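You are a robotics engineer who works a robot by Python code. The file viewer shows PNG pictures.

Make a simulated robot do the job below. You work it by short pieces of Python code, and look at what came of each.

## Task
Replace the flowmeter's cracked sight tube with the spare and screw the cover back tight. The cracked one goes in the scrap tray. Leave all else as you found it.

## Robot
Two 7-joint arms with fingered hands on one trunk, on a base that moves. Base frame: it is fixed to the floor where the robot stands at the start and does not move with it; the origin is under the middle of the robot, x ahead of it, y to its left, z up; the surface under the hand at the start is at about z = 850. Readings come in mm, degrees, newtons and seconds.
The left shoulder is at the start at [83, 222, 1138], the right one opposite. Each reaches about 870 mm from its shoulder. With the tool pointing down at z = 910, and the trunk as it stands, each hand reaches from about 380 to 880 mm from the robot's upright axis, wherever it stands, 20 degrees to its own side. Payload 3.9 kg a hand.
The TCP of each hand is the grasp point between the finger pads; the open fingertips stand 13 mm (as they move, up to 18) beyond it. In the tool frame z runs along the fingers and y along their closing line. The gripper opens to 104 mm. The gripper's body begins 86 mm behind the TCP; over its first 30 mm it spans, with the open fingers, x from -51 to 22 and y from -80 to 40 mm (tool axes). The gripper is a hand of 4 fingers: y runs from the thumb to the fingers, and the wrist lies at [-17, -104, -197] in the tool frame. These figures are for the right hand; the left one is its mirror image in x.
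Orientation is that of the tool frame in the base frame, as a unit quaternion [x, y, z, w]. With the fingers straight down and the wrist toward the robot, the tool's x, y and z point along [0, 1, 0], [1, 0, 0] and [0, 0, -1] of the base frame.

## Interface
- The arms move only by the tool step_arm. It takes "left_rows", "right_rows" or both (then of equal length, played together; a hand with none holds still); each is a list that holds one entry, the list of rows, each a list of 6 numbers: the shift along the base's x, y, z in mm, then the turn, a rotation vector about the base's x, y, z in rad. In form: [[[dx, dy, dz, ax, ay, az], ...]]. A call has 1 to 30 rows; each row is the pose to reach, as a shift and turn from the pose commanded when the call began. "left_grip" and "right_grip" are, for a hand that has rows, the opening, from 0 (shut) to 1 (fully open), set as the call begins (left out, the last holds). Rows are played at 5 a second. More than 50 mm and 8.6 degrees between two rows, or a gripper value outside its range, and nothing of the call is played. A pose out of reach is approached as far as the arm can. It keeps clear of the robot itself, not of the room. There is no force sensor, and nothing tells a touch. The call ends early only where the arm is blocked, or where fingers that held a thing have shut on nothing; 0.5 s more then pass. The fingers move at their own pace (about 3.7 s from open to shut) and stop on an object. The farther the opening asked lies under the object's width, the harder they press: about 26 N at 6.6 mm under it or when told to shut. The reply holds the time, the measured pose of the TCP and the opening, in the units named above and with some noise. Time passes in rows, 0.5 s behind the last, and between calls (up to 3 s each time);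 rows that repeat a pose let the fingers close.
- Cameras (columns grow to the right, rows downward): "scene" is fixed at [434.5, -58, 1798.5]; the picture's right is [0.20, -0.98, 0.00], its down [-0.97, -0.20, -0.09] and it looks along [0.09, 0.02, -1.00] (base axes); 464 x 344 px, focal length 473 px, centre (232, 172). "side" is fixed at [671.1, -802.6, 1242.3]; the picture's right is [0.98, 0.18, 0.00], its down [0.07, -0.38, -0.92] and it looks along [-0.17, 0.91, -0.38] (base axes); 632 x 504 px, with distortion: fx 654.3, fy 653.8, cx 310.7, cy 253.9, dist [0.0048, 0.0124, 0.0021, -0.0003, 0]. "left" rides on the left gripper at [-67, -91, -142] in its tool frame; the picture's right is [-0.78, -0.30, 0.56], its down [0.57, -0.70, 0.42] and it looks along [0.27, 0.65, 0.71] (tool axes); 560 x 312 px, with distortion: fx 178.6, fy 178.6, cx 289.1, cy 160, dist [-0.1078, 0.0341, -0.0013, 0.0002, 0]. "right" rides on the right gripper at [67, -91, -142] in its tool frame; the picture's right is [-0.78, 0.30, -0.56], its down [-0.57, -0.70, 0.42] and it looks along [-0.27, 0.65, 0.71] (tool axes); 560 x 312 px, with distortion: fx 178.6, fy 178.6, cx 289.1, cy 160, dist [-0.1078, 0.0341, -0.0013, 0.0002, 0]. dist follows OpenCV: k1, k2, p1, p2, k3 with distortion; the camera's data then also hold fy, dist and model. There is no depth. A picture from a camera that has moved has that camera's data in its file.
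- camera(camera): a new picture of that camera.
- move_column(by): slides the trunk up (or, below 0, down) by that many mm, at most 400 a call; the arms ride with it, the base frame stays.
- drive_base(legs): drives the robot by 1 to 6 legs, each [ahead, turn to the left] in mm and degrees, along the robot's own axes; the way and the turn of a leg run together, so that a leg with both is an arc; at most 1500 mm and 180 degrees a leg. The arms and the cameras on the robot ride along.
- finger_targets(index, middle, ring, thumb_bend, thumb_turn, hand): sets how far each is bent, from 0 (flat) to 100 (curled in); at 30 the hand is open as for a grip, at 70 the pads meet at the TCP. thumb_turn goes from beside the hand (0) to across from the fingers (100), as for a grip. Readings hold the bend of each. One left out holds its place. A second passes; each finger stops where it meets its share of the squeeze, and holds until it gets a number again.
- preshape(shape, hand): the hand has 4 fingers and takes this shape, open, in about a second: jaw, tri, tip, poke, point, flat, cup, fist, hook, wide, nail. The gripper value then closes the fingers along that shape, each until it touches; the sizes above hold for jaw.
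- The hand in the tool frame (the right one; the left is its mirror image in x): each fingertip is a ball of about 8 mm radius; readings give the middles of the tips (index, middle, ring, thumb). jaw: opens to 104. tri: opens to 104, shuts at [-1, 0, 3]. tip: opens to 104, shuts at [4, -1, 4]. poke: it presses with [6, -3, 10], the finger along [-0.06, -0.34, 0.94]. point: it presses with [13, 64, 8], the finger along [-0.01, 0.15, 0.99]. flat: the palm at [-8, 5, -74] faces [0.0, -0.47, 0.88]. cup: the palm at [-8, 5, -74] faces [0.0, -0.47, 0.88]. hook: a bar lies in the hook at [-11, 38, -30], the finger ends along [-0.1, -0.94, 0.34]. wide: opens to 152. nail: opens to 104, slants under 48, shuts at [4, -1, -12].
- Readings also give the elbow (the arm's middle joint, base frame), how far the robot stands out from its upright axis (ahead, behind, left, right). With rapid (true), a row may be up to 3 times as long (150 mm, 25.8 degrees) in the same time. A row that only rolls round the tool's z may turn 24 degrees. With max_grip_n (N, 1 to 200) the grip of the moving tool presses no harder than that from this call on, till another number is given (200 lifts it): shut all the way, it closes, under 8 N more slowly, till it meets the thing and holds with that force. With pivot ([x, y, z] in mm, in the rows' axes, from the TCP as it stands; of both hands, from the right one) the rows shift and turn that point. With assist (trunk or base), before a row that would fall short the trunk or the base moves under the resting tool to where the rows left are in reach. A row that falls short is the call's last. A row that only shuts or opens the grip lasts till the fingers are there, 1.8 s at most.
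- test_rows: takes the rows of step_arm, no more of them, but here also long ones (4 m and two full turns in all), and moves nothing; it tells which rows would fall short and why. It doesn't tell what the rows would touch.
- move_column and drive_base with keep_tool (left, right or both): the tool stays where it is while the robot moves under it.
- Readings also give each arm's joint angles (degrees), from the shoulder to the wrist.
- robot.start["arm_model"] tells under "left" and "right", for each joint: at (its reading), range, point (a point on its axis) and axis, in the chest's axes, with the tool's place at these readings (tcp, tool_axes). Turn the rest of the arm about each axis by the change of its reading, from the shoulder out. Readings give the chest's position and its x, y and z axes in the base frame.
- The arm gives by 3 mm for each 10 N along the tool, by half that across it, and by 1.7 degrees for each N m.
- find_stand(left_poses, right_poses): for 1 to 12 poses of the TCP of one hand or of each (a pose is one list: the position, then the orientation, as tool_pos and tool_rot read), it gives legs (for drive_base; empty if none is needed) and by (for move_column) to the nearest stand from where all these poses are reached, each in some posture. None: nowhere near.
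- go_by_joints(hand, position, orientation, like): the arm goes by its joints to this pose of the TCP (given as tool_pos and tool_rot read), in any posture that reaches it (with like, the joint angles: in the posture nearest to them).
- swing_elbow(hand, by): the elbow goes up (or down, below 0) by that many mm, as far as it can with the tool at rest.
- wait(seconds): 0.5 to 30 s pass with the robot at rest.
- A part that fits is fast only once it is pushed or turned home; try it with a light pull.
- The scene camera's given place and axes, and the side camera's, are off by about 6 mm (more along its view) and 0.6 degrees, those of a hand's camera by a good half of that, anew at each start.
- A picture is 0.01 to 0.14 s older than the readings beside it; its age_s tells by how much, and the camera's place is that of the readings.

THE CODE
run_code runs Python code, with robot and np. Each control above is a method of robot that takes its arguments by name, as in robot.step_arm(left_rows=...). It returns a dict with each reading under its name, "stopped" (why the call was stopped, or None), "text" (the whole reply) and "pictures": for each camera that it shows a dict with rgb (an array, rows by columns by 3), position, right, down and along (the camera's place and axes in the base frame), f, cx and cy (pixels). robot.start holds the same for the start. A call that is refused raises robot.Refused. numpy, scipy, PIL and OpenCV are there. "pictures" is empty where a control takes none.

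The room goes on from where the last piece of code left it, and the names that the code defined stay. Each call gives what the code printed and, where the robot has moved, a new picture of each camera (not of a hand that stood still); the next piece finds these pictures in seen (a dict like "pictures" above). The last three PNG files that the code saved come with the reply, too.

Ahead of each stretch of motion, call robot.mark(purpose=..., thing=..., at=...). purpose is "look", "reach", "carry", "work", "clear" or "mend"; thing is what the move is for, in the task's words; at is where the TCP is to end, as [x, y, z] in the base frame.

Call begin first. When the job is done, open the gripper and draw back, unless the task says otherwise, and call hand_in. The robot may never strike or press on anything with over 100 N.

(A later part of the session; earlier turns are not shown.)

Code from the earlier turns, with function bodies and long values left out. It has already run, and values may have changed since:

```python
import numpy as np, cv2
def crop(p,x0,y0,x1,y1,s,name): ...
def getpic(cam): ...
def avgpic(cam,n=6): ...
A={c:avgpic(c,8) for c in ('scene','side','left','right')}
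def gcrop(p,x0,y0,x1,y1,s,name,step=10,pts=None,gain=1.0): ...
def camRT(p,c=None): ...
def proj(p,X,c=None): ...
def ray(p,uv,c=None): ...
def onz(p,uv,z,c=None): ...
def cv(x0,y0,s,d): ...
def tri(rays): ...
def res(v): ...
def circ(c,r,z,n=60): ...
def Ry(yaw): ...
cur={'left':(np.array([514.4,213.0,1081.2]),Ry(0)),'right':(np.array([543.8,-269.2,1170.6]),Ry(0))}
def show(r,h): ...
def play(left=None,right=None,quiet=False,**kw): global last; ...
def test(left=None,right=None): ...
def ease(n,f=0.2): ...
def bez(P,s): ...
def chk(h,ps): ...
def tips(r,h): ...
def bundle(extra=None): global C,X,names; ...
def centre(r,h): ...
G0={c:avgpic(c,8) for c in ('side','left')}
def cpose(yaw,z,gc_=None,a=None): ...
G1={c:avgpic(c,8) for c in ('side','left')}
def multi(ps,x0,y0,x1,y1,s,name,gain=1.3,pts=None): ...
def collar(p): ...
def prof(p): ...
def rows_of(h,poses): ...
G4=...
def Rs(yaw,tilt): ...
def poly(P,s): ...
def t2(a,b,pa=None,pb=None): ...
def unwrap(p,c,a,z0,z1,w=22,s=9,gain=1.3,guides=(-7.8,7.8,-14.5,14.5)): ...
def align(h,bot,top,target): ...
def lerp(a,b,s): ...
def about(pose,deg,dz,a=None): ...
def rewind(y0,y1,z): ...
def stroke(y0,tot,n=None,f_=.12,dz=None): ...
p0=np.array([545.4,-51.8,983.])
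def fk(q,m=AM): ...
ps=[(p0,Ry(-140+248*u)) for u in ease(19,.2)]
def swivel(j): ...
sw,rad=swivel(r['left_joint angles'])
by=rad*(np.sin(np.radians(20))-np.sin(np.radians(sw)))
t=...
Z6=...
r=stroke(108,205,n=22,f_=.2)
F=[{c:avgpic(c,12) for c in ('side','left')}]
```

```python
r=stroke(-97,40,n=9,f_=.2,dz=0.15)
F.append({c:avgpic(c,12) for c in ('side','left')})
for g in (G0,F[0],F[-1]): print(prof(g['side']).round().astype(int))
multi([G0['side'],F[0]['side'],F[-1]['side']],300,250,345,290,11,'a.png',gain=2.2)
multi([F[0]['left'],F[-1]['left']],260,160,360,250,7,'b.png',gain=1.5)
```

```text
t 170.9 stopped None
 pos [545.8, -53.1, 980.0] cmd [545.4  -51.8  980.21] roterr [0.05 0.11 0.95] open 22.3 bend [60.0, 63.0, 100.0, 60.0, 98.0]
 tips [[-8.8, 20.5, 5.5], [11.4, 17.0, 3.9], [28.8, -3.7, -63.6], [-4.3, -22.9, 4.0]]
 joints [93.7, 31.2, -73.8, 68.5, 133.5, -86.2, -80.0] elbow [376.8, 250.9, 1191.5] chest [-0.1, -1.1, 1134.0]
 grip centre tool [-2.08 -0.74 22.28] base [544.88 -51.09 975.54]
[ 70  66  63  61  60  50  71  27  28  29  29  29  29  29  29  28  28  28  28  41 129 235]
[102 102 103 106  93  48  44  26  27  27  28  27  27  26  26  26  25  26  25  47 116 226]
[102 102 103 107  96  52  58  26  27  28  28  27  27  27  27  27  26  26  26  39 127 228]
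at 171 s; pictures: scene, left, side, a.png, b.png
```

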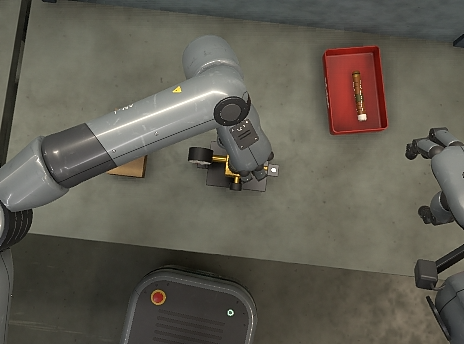

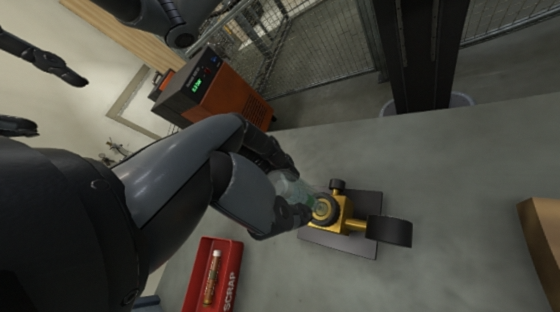

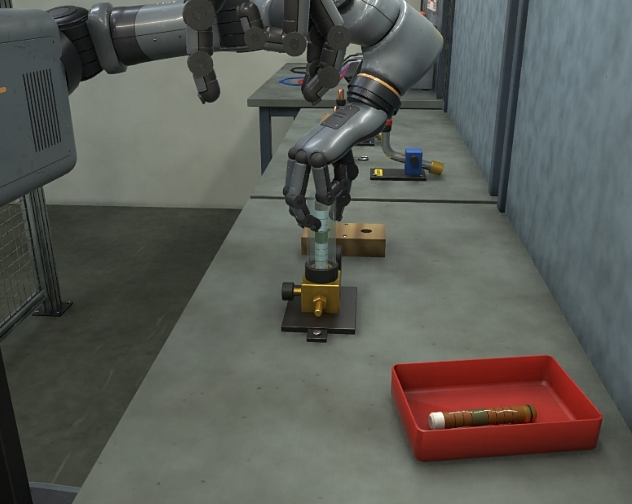

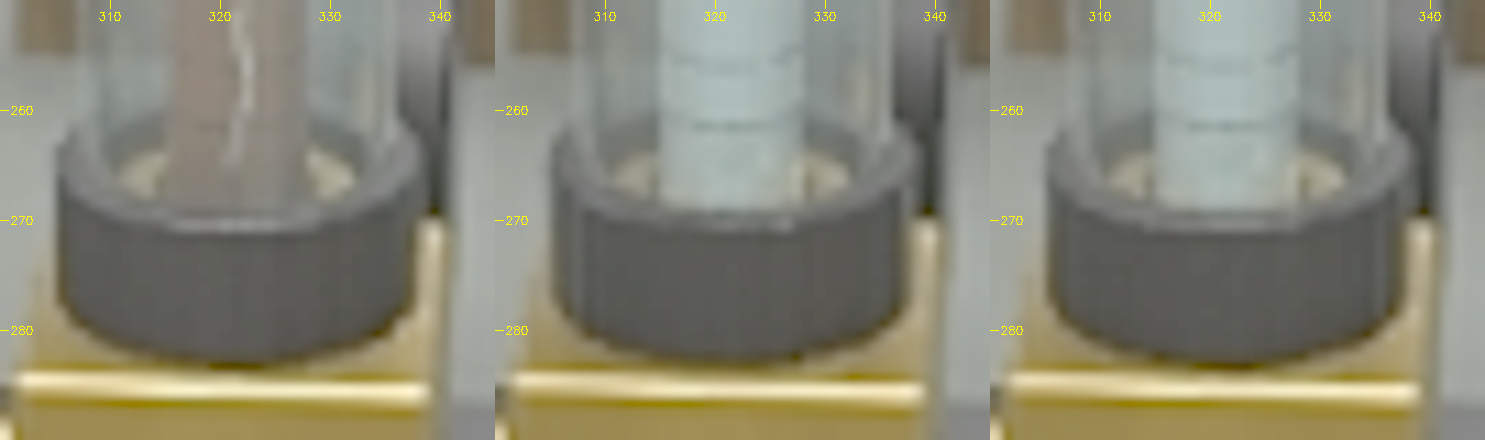

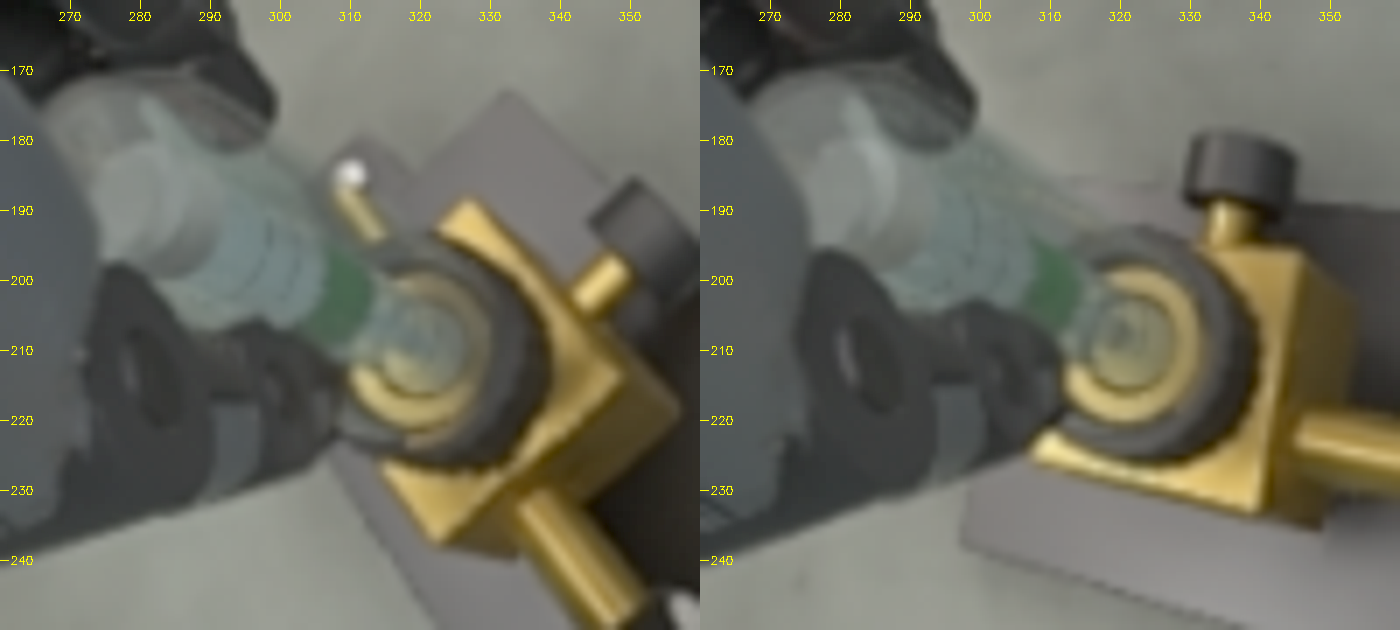

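```python
r=stroke(-137,15,n=4,f_=.25,dz=0.0)
F.append({c:avgpic(c,12) for c in ('side','left')})
for g in (G0,F[0],F[1],F[2]): print(prof(g['side']).round().astype(int))
def sigc(p): return p['rgb'][270:284,305:338].astype(float).mean(2)
for g in (G0,F[0],F[1],F[2]): print(sigc(g['side'])[2:7].mean(0).round().astype(int))
for g in (G0,F[0],F[1],F[2]): print(sigc(g['side'])[0].round().astype(int))
def boost(p): return dict(p,rgb=np.clip((p['rgb'].astype(float)-15)*6,0,255).astype(np.uint8))
multi([boost(g['side']) for g in F],300,250,345,290,11,'a.png',gain=1.0)
multi([F[1]['left'],F[2]['left']],260,160,360,250,7,'b.png',gain=1.5)
```

```text
t 172.1 stopped None
 pos [547.1, -55.7, 980.6] cmd [545.4  -51.8  980.21] roterr [-0.41 -0.02  0.92] open 20.2 bend [59.0, 65.0, 100.0, 60.0, 100.0]
 tips [[-8.3, 21.7, 4.7], [11.2, 15.2, 3.5], [28.8, -3.7, -63.6], [3.8, -21.5, 2.0]]
 joints [94.5, 24.1, -72.3, 58.8, 132.1, -97.3, -93.6] elbow [379.7, 211.4, 1187.7] chest [1.8, -2.8, 1132.9]
 grip centre tool [-4.92 -0.65 22.6 ] base [545.29 -51.11 977.17]
[ 70  66  63  61  60  50  71  27  28  29  29  29  29  29  29  28  28  28  28  41 129 235]
[102 102 103 106  93  48  44  26  27  27  28  27  27  26  26  26  25  26  25  47 116 226]
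[102 102 103 107  96  52  58  26  27  28  28  27  27  27  27  27  26  26  26  39 127 228]
[101 102 104 108  97  55  60  26  27  28  27  27  27  27  27  26  26  26  26  40 124 227]
[26 25 26 27 26 26 27 28 28 28 29 28 28 29 29 28 27 27 28 27 26 26 27 26 25 24 25 24 24 23 24 25 31]
[37 27 32 24 26 25 25 25 25 26 26 26 26 27 26 26 27 26 26 25 26 26 26 24 25 24 24 24 24 25 25 21 40]
[31 23 26 25 24 25 25 25 25 25 26 26 26 27 27 27 26 28 27 26 26 27 27 26 25 25 26 24 25 23 29 21 32]
[29 22 26 25 25 25 25 25 26 26 26 26 27 27 27 27 26 27 27 26 26 27 26 27 25 25 25 24 24 22 29 21 32]
[29 26 28 28 25 25 30 33 35 37 50 63 67 66 66 77 72 76 69 72 60 54 50 44 29 26 26 24 24 24 25 29 29]
[37 28 33 25 27 24 25 27 30 32 36 32 33 38 43 49 51 45 44 39 50 59 34 27 25 25 24 24 24 25 25 21 44]
[38 25 28 26 25 24 27 31 33 46 44 49 53 54 55 63 64 61 62 60 50 49 50 35 27 25 25 23 25 23 29 23 33]
[33 23 26 25 24 24 29 32 33 46 45 50 53 54 57 64 66 68 64 61 51 50 49 39 28 26 26 22 23 22 28 23 34]
at 172 s; pictures: scene, left, side, a.png, b.png
```

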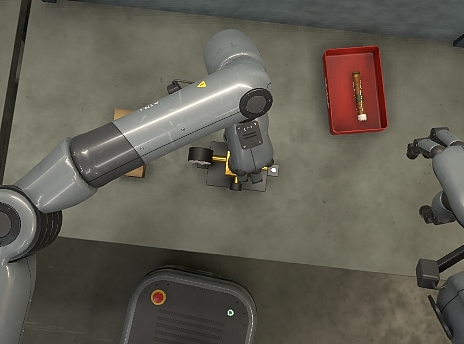

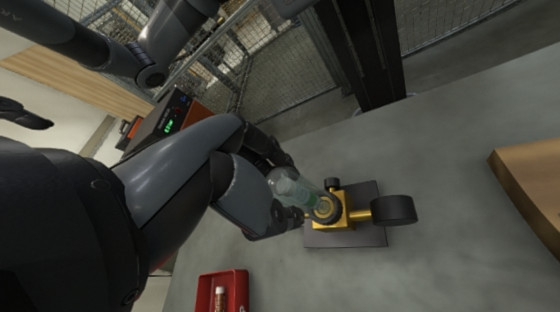

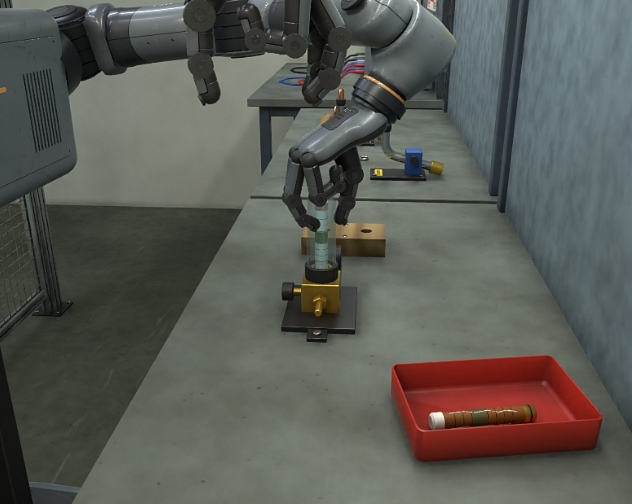

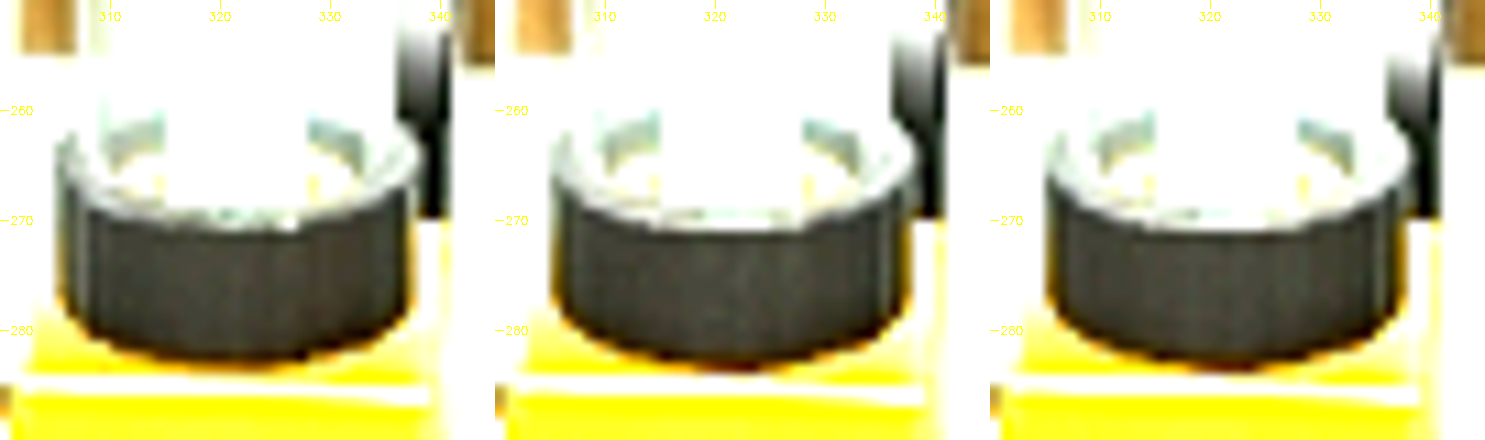

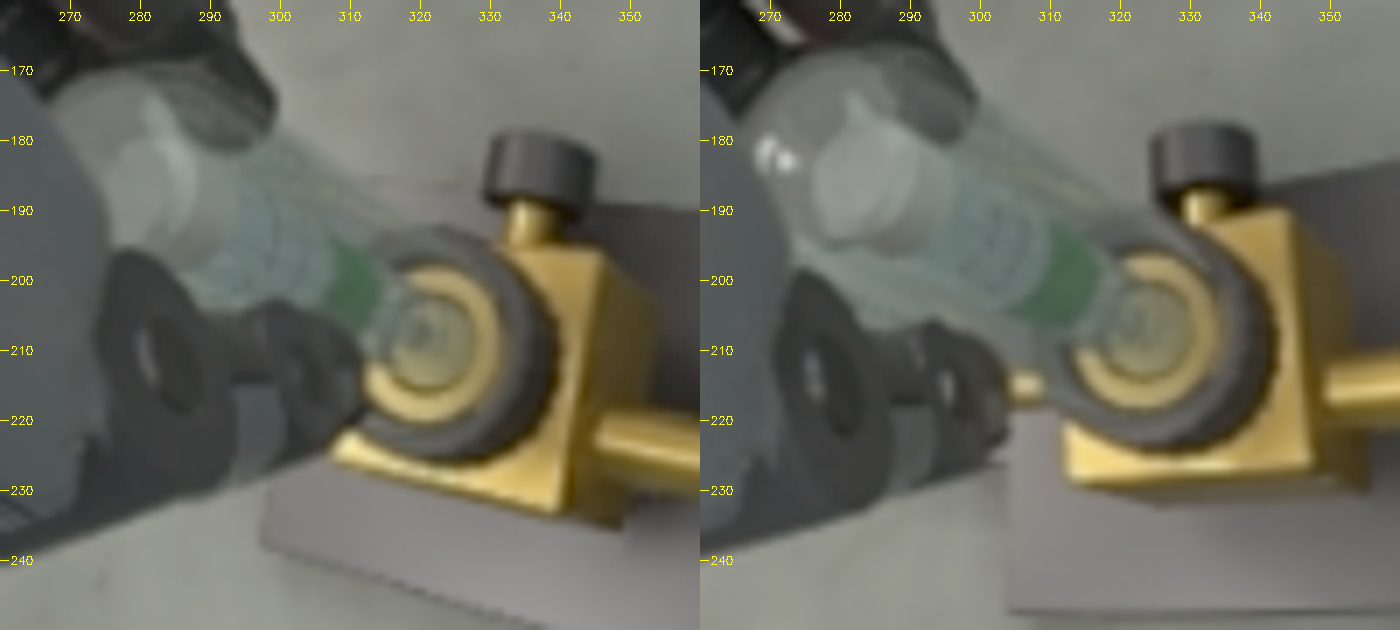

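```python
rest=np.array([514.,230.,1100.])
robot.mark(purpose='clear',thing='cover',at=list(map(float,rest)))
r=play(left=[cur['left']],left_grip=0.55)
p0=cur['left'][0].copy()
path=np.vstack([[p0],bez([p0+[0,0,55],p0+[0,0,120],rest+[0,-120,0],rest],np.linspace(0,1,200))])
_,Lt=poly(path,[0]); Pr,_=poly(path,ease(18,.35)*Lt)
ps=[(p,Ry(-152+102*u)) for p,u in zip(Pr,np.r_[0,0,ease(16,.22)])]
chk('left',ps); t=test(left=ps)
if 'every row' in t['text'] and r['left_opening']>45:
    r=play(left=ps,left_grip=1.0)
    E_={c:avgpic(c,10) for c in ('side','scene','left','right')}
    for g in (A,E_): print(collar(g['side']),prof(g['side']).round().astype(int))
    multi([A['side'],E_['side']],270,175,375,345,6,'a.png',gain=1.3)
    multi([A['scene'],E_['scene']],95,35,400,205,3,'b.png',gain=1.1)
    gcrop(E_['side'],380,340,620,470,4,'c.png')
```

```text
t 173.6 stopped None
 pos [544.9, -50.7, 980.8] cmd [545.4  -51.8  980.21] roterr [ 0.06  0.1  -0.01] open 58.2 bend [47.0, 48.0, 95.0, 48.0, 100.0]
 tips [[-9.8, 36.7, 3.6], [10.9, 37.5, 4.1], [30.0, -6.9, -54.1], [-0.1, -37.0, 3.6]]
 joints [94.5, 23.7, -72.4, 58.5, 131.9, -98.3, -94.1] elbow [377.4, 214.7, 1187.8] chest [-0.6, 0.3, 1132.5]
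18 rows; max step 31.048709187579625 8.130434782608724
every row is in reach
left fingertips at the last pose, as now bent (base frame): [[530.0, 195.0, 1096.0], [546.0, 209.0, 1096.0], [532.0, 255.0, 1154.0], [490.0, 258.0, 1097.0]]
t 177.5 stopped None
 pos [514.0, 232.0, 1099.0] cmd [ 514.  230. 1100.] roterr [-0.11 -0.04 -0.12] open 101.0 bend [31.0, 30.0, 95.0, 30.0, 98.0]
 tips [[-12.0, 58.6, 2.7], [10.9, 59.4, 3.6], [30.0, -6.9, -54.1], [-0.5, -59.0, 0.8]]
 joints [100.6, 101.0, -80.1, 121.2, 121.1, -58.8, -9.6] elbow [149.8, 482.8, 1254.8] chest [-0.5, 0.6, 1132.9]
[283.12 282.87 282.84 304.85] [ 72  67  64  62  61  57  79  29  29  31  31  31  31  31  30  30  30  30  30  48 136 239]
[283.11 282.86 282.85 304.93] [103 103 105 108  98  57  73  28  28  30  30  30  29  29  29  29  29  28  28  50 140 232]
at 178 s; pictures: scene, left, side, a.png, b.png, c.png
```

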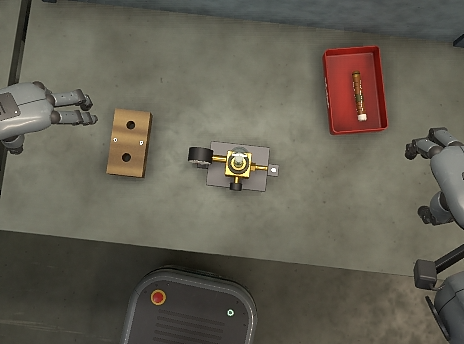

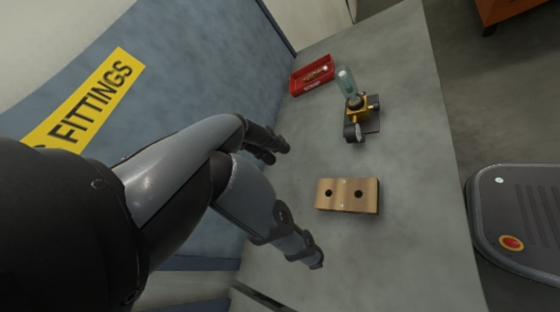

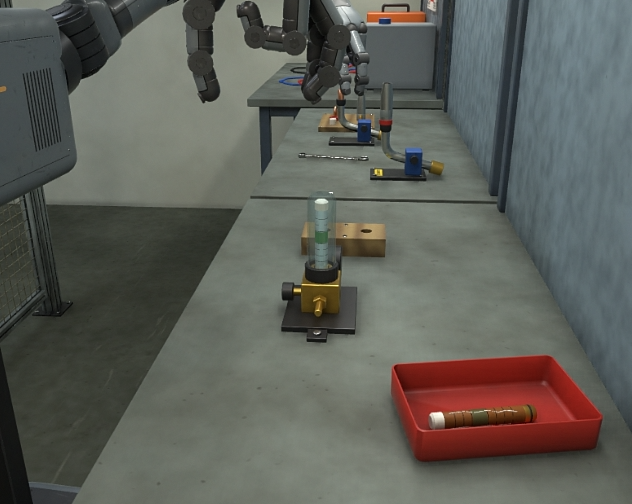

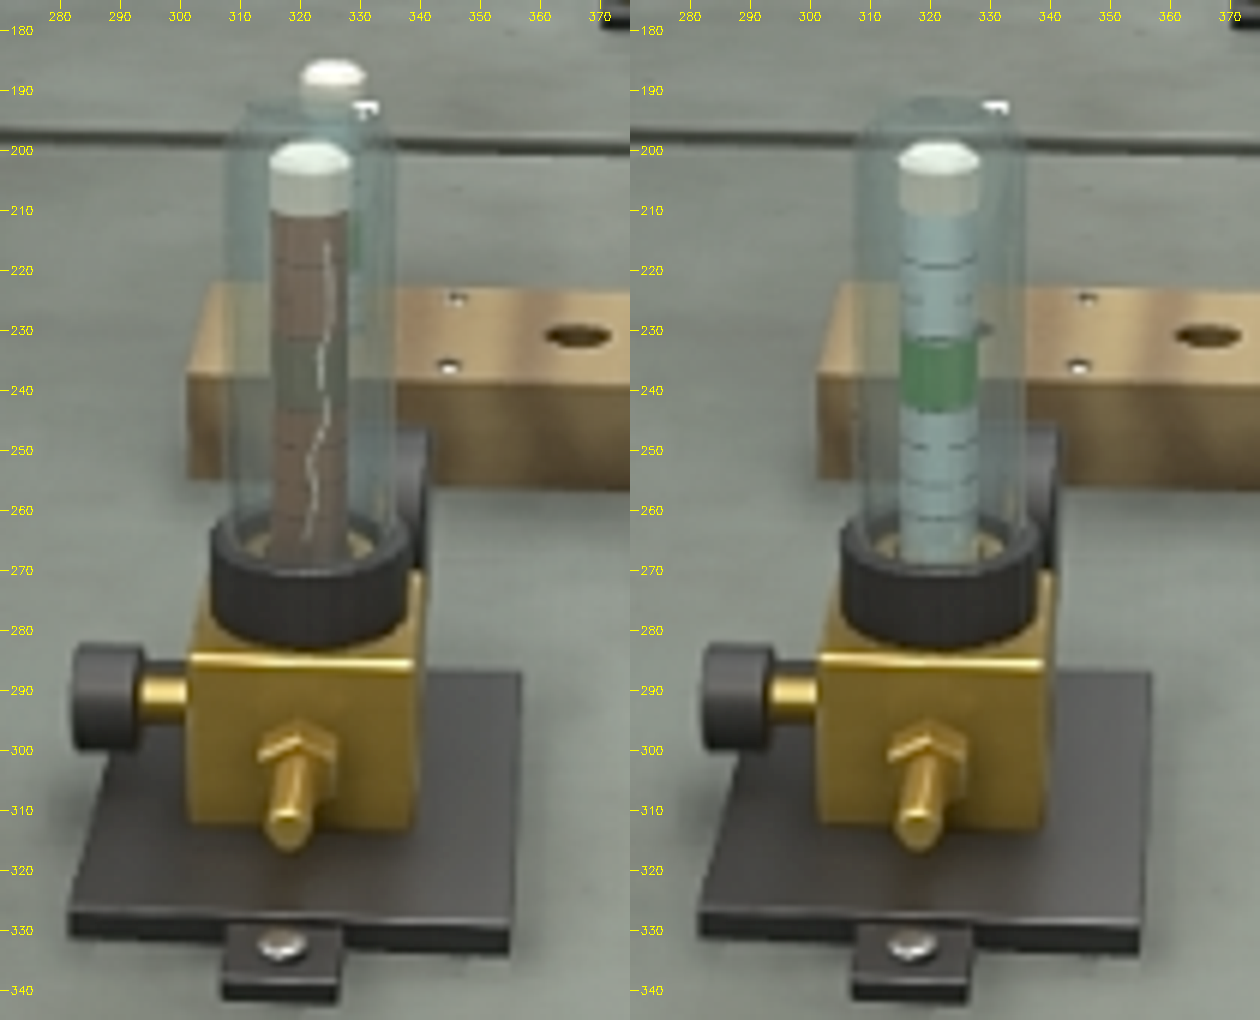

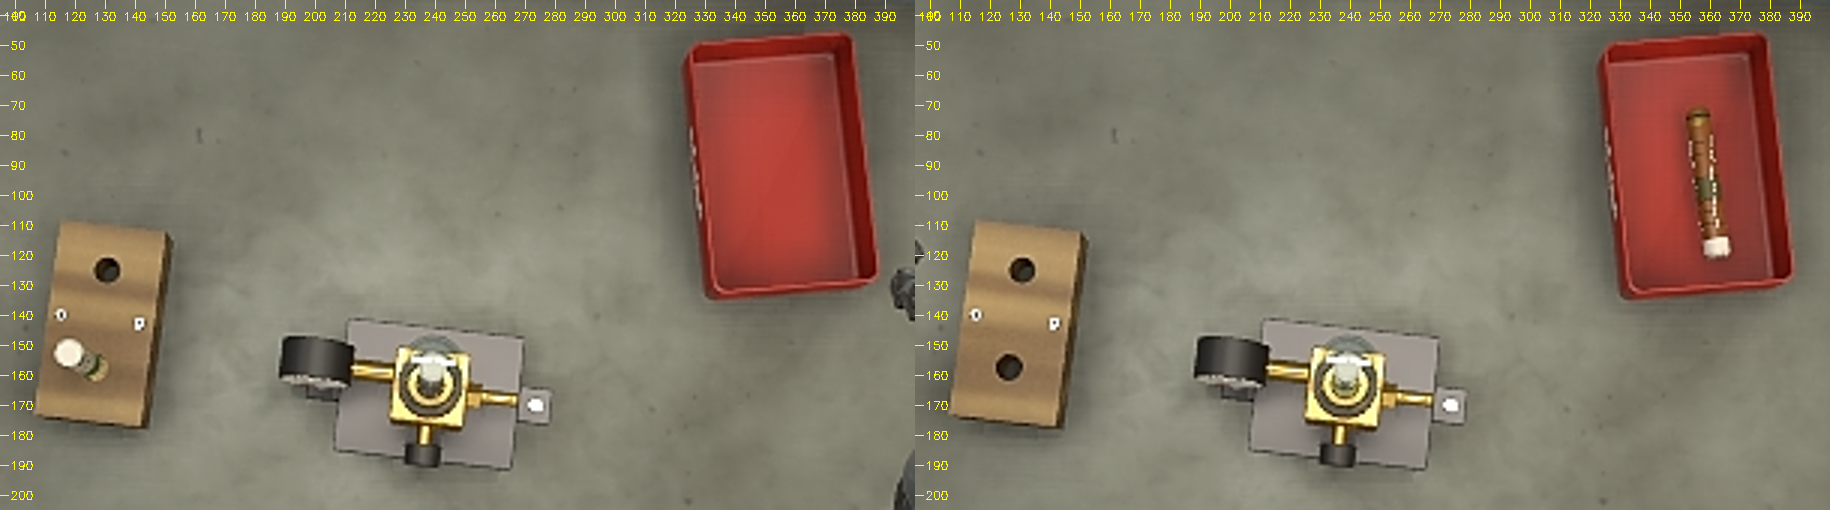

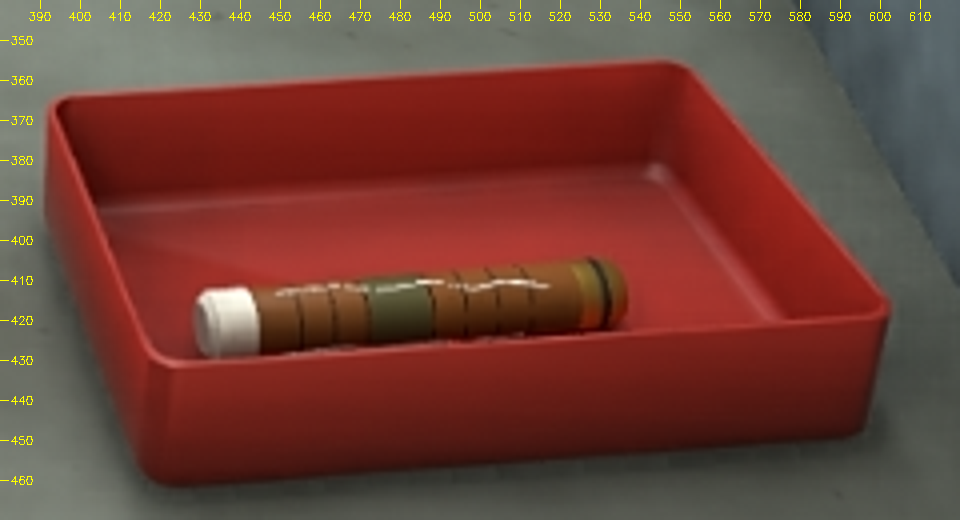

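Request:
hand_in()

```text
Handed in.
```

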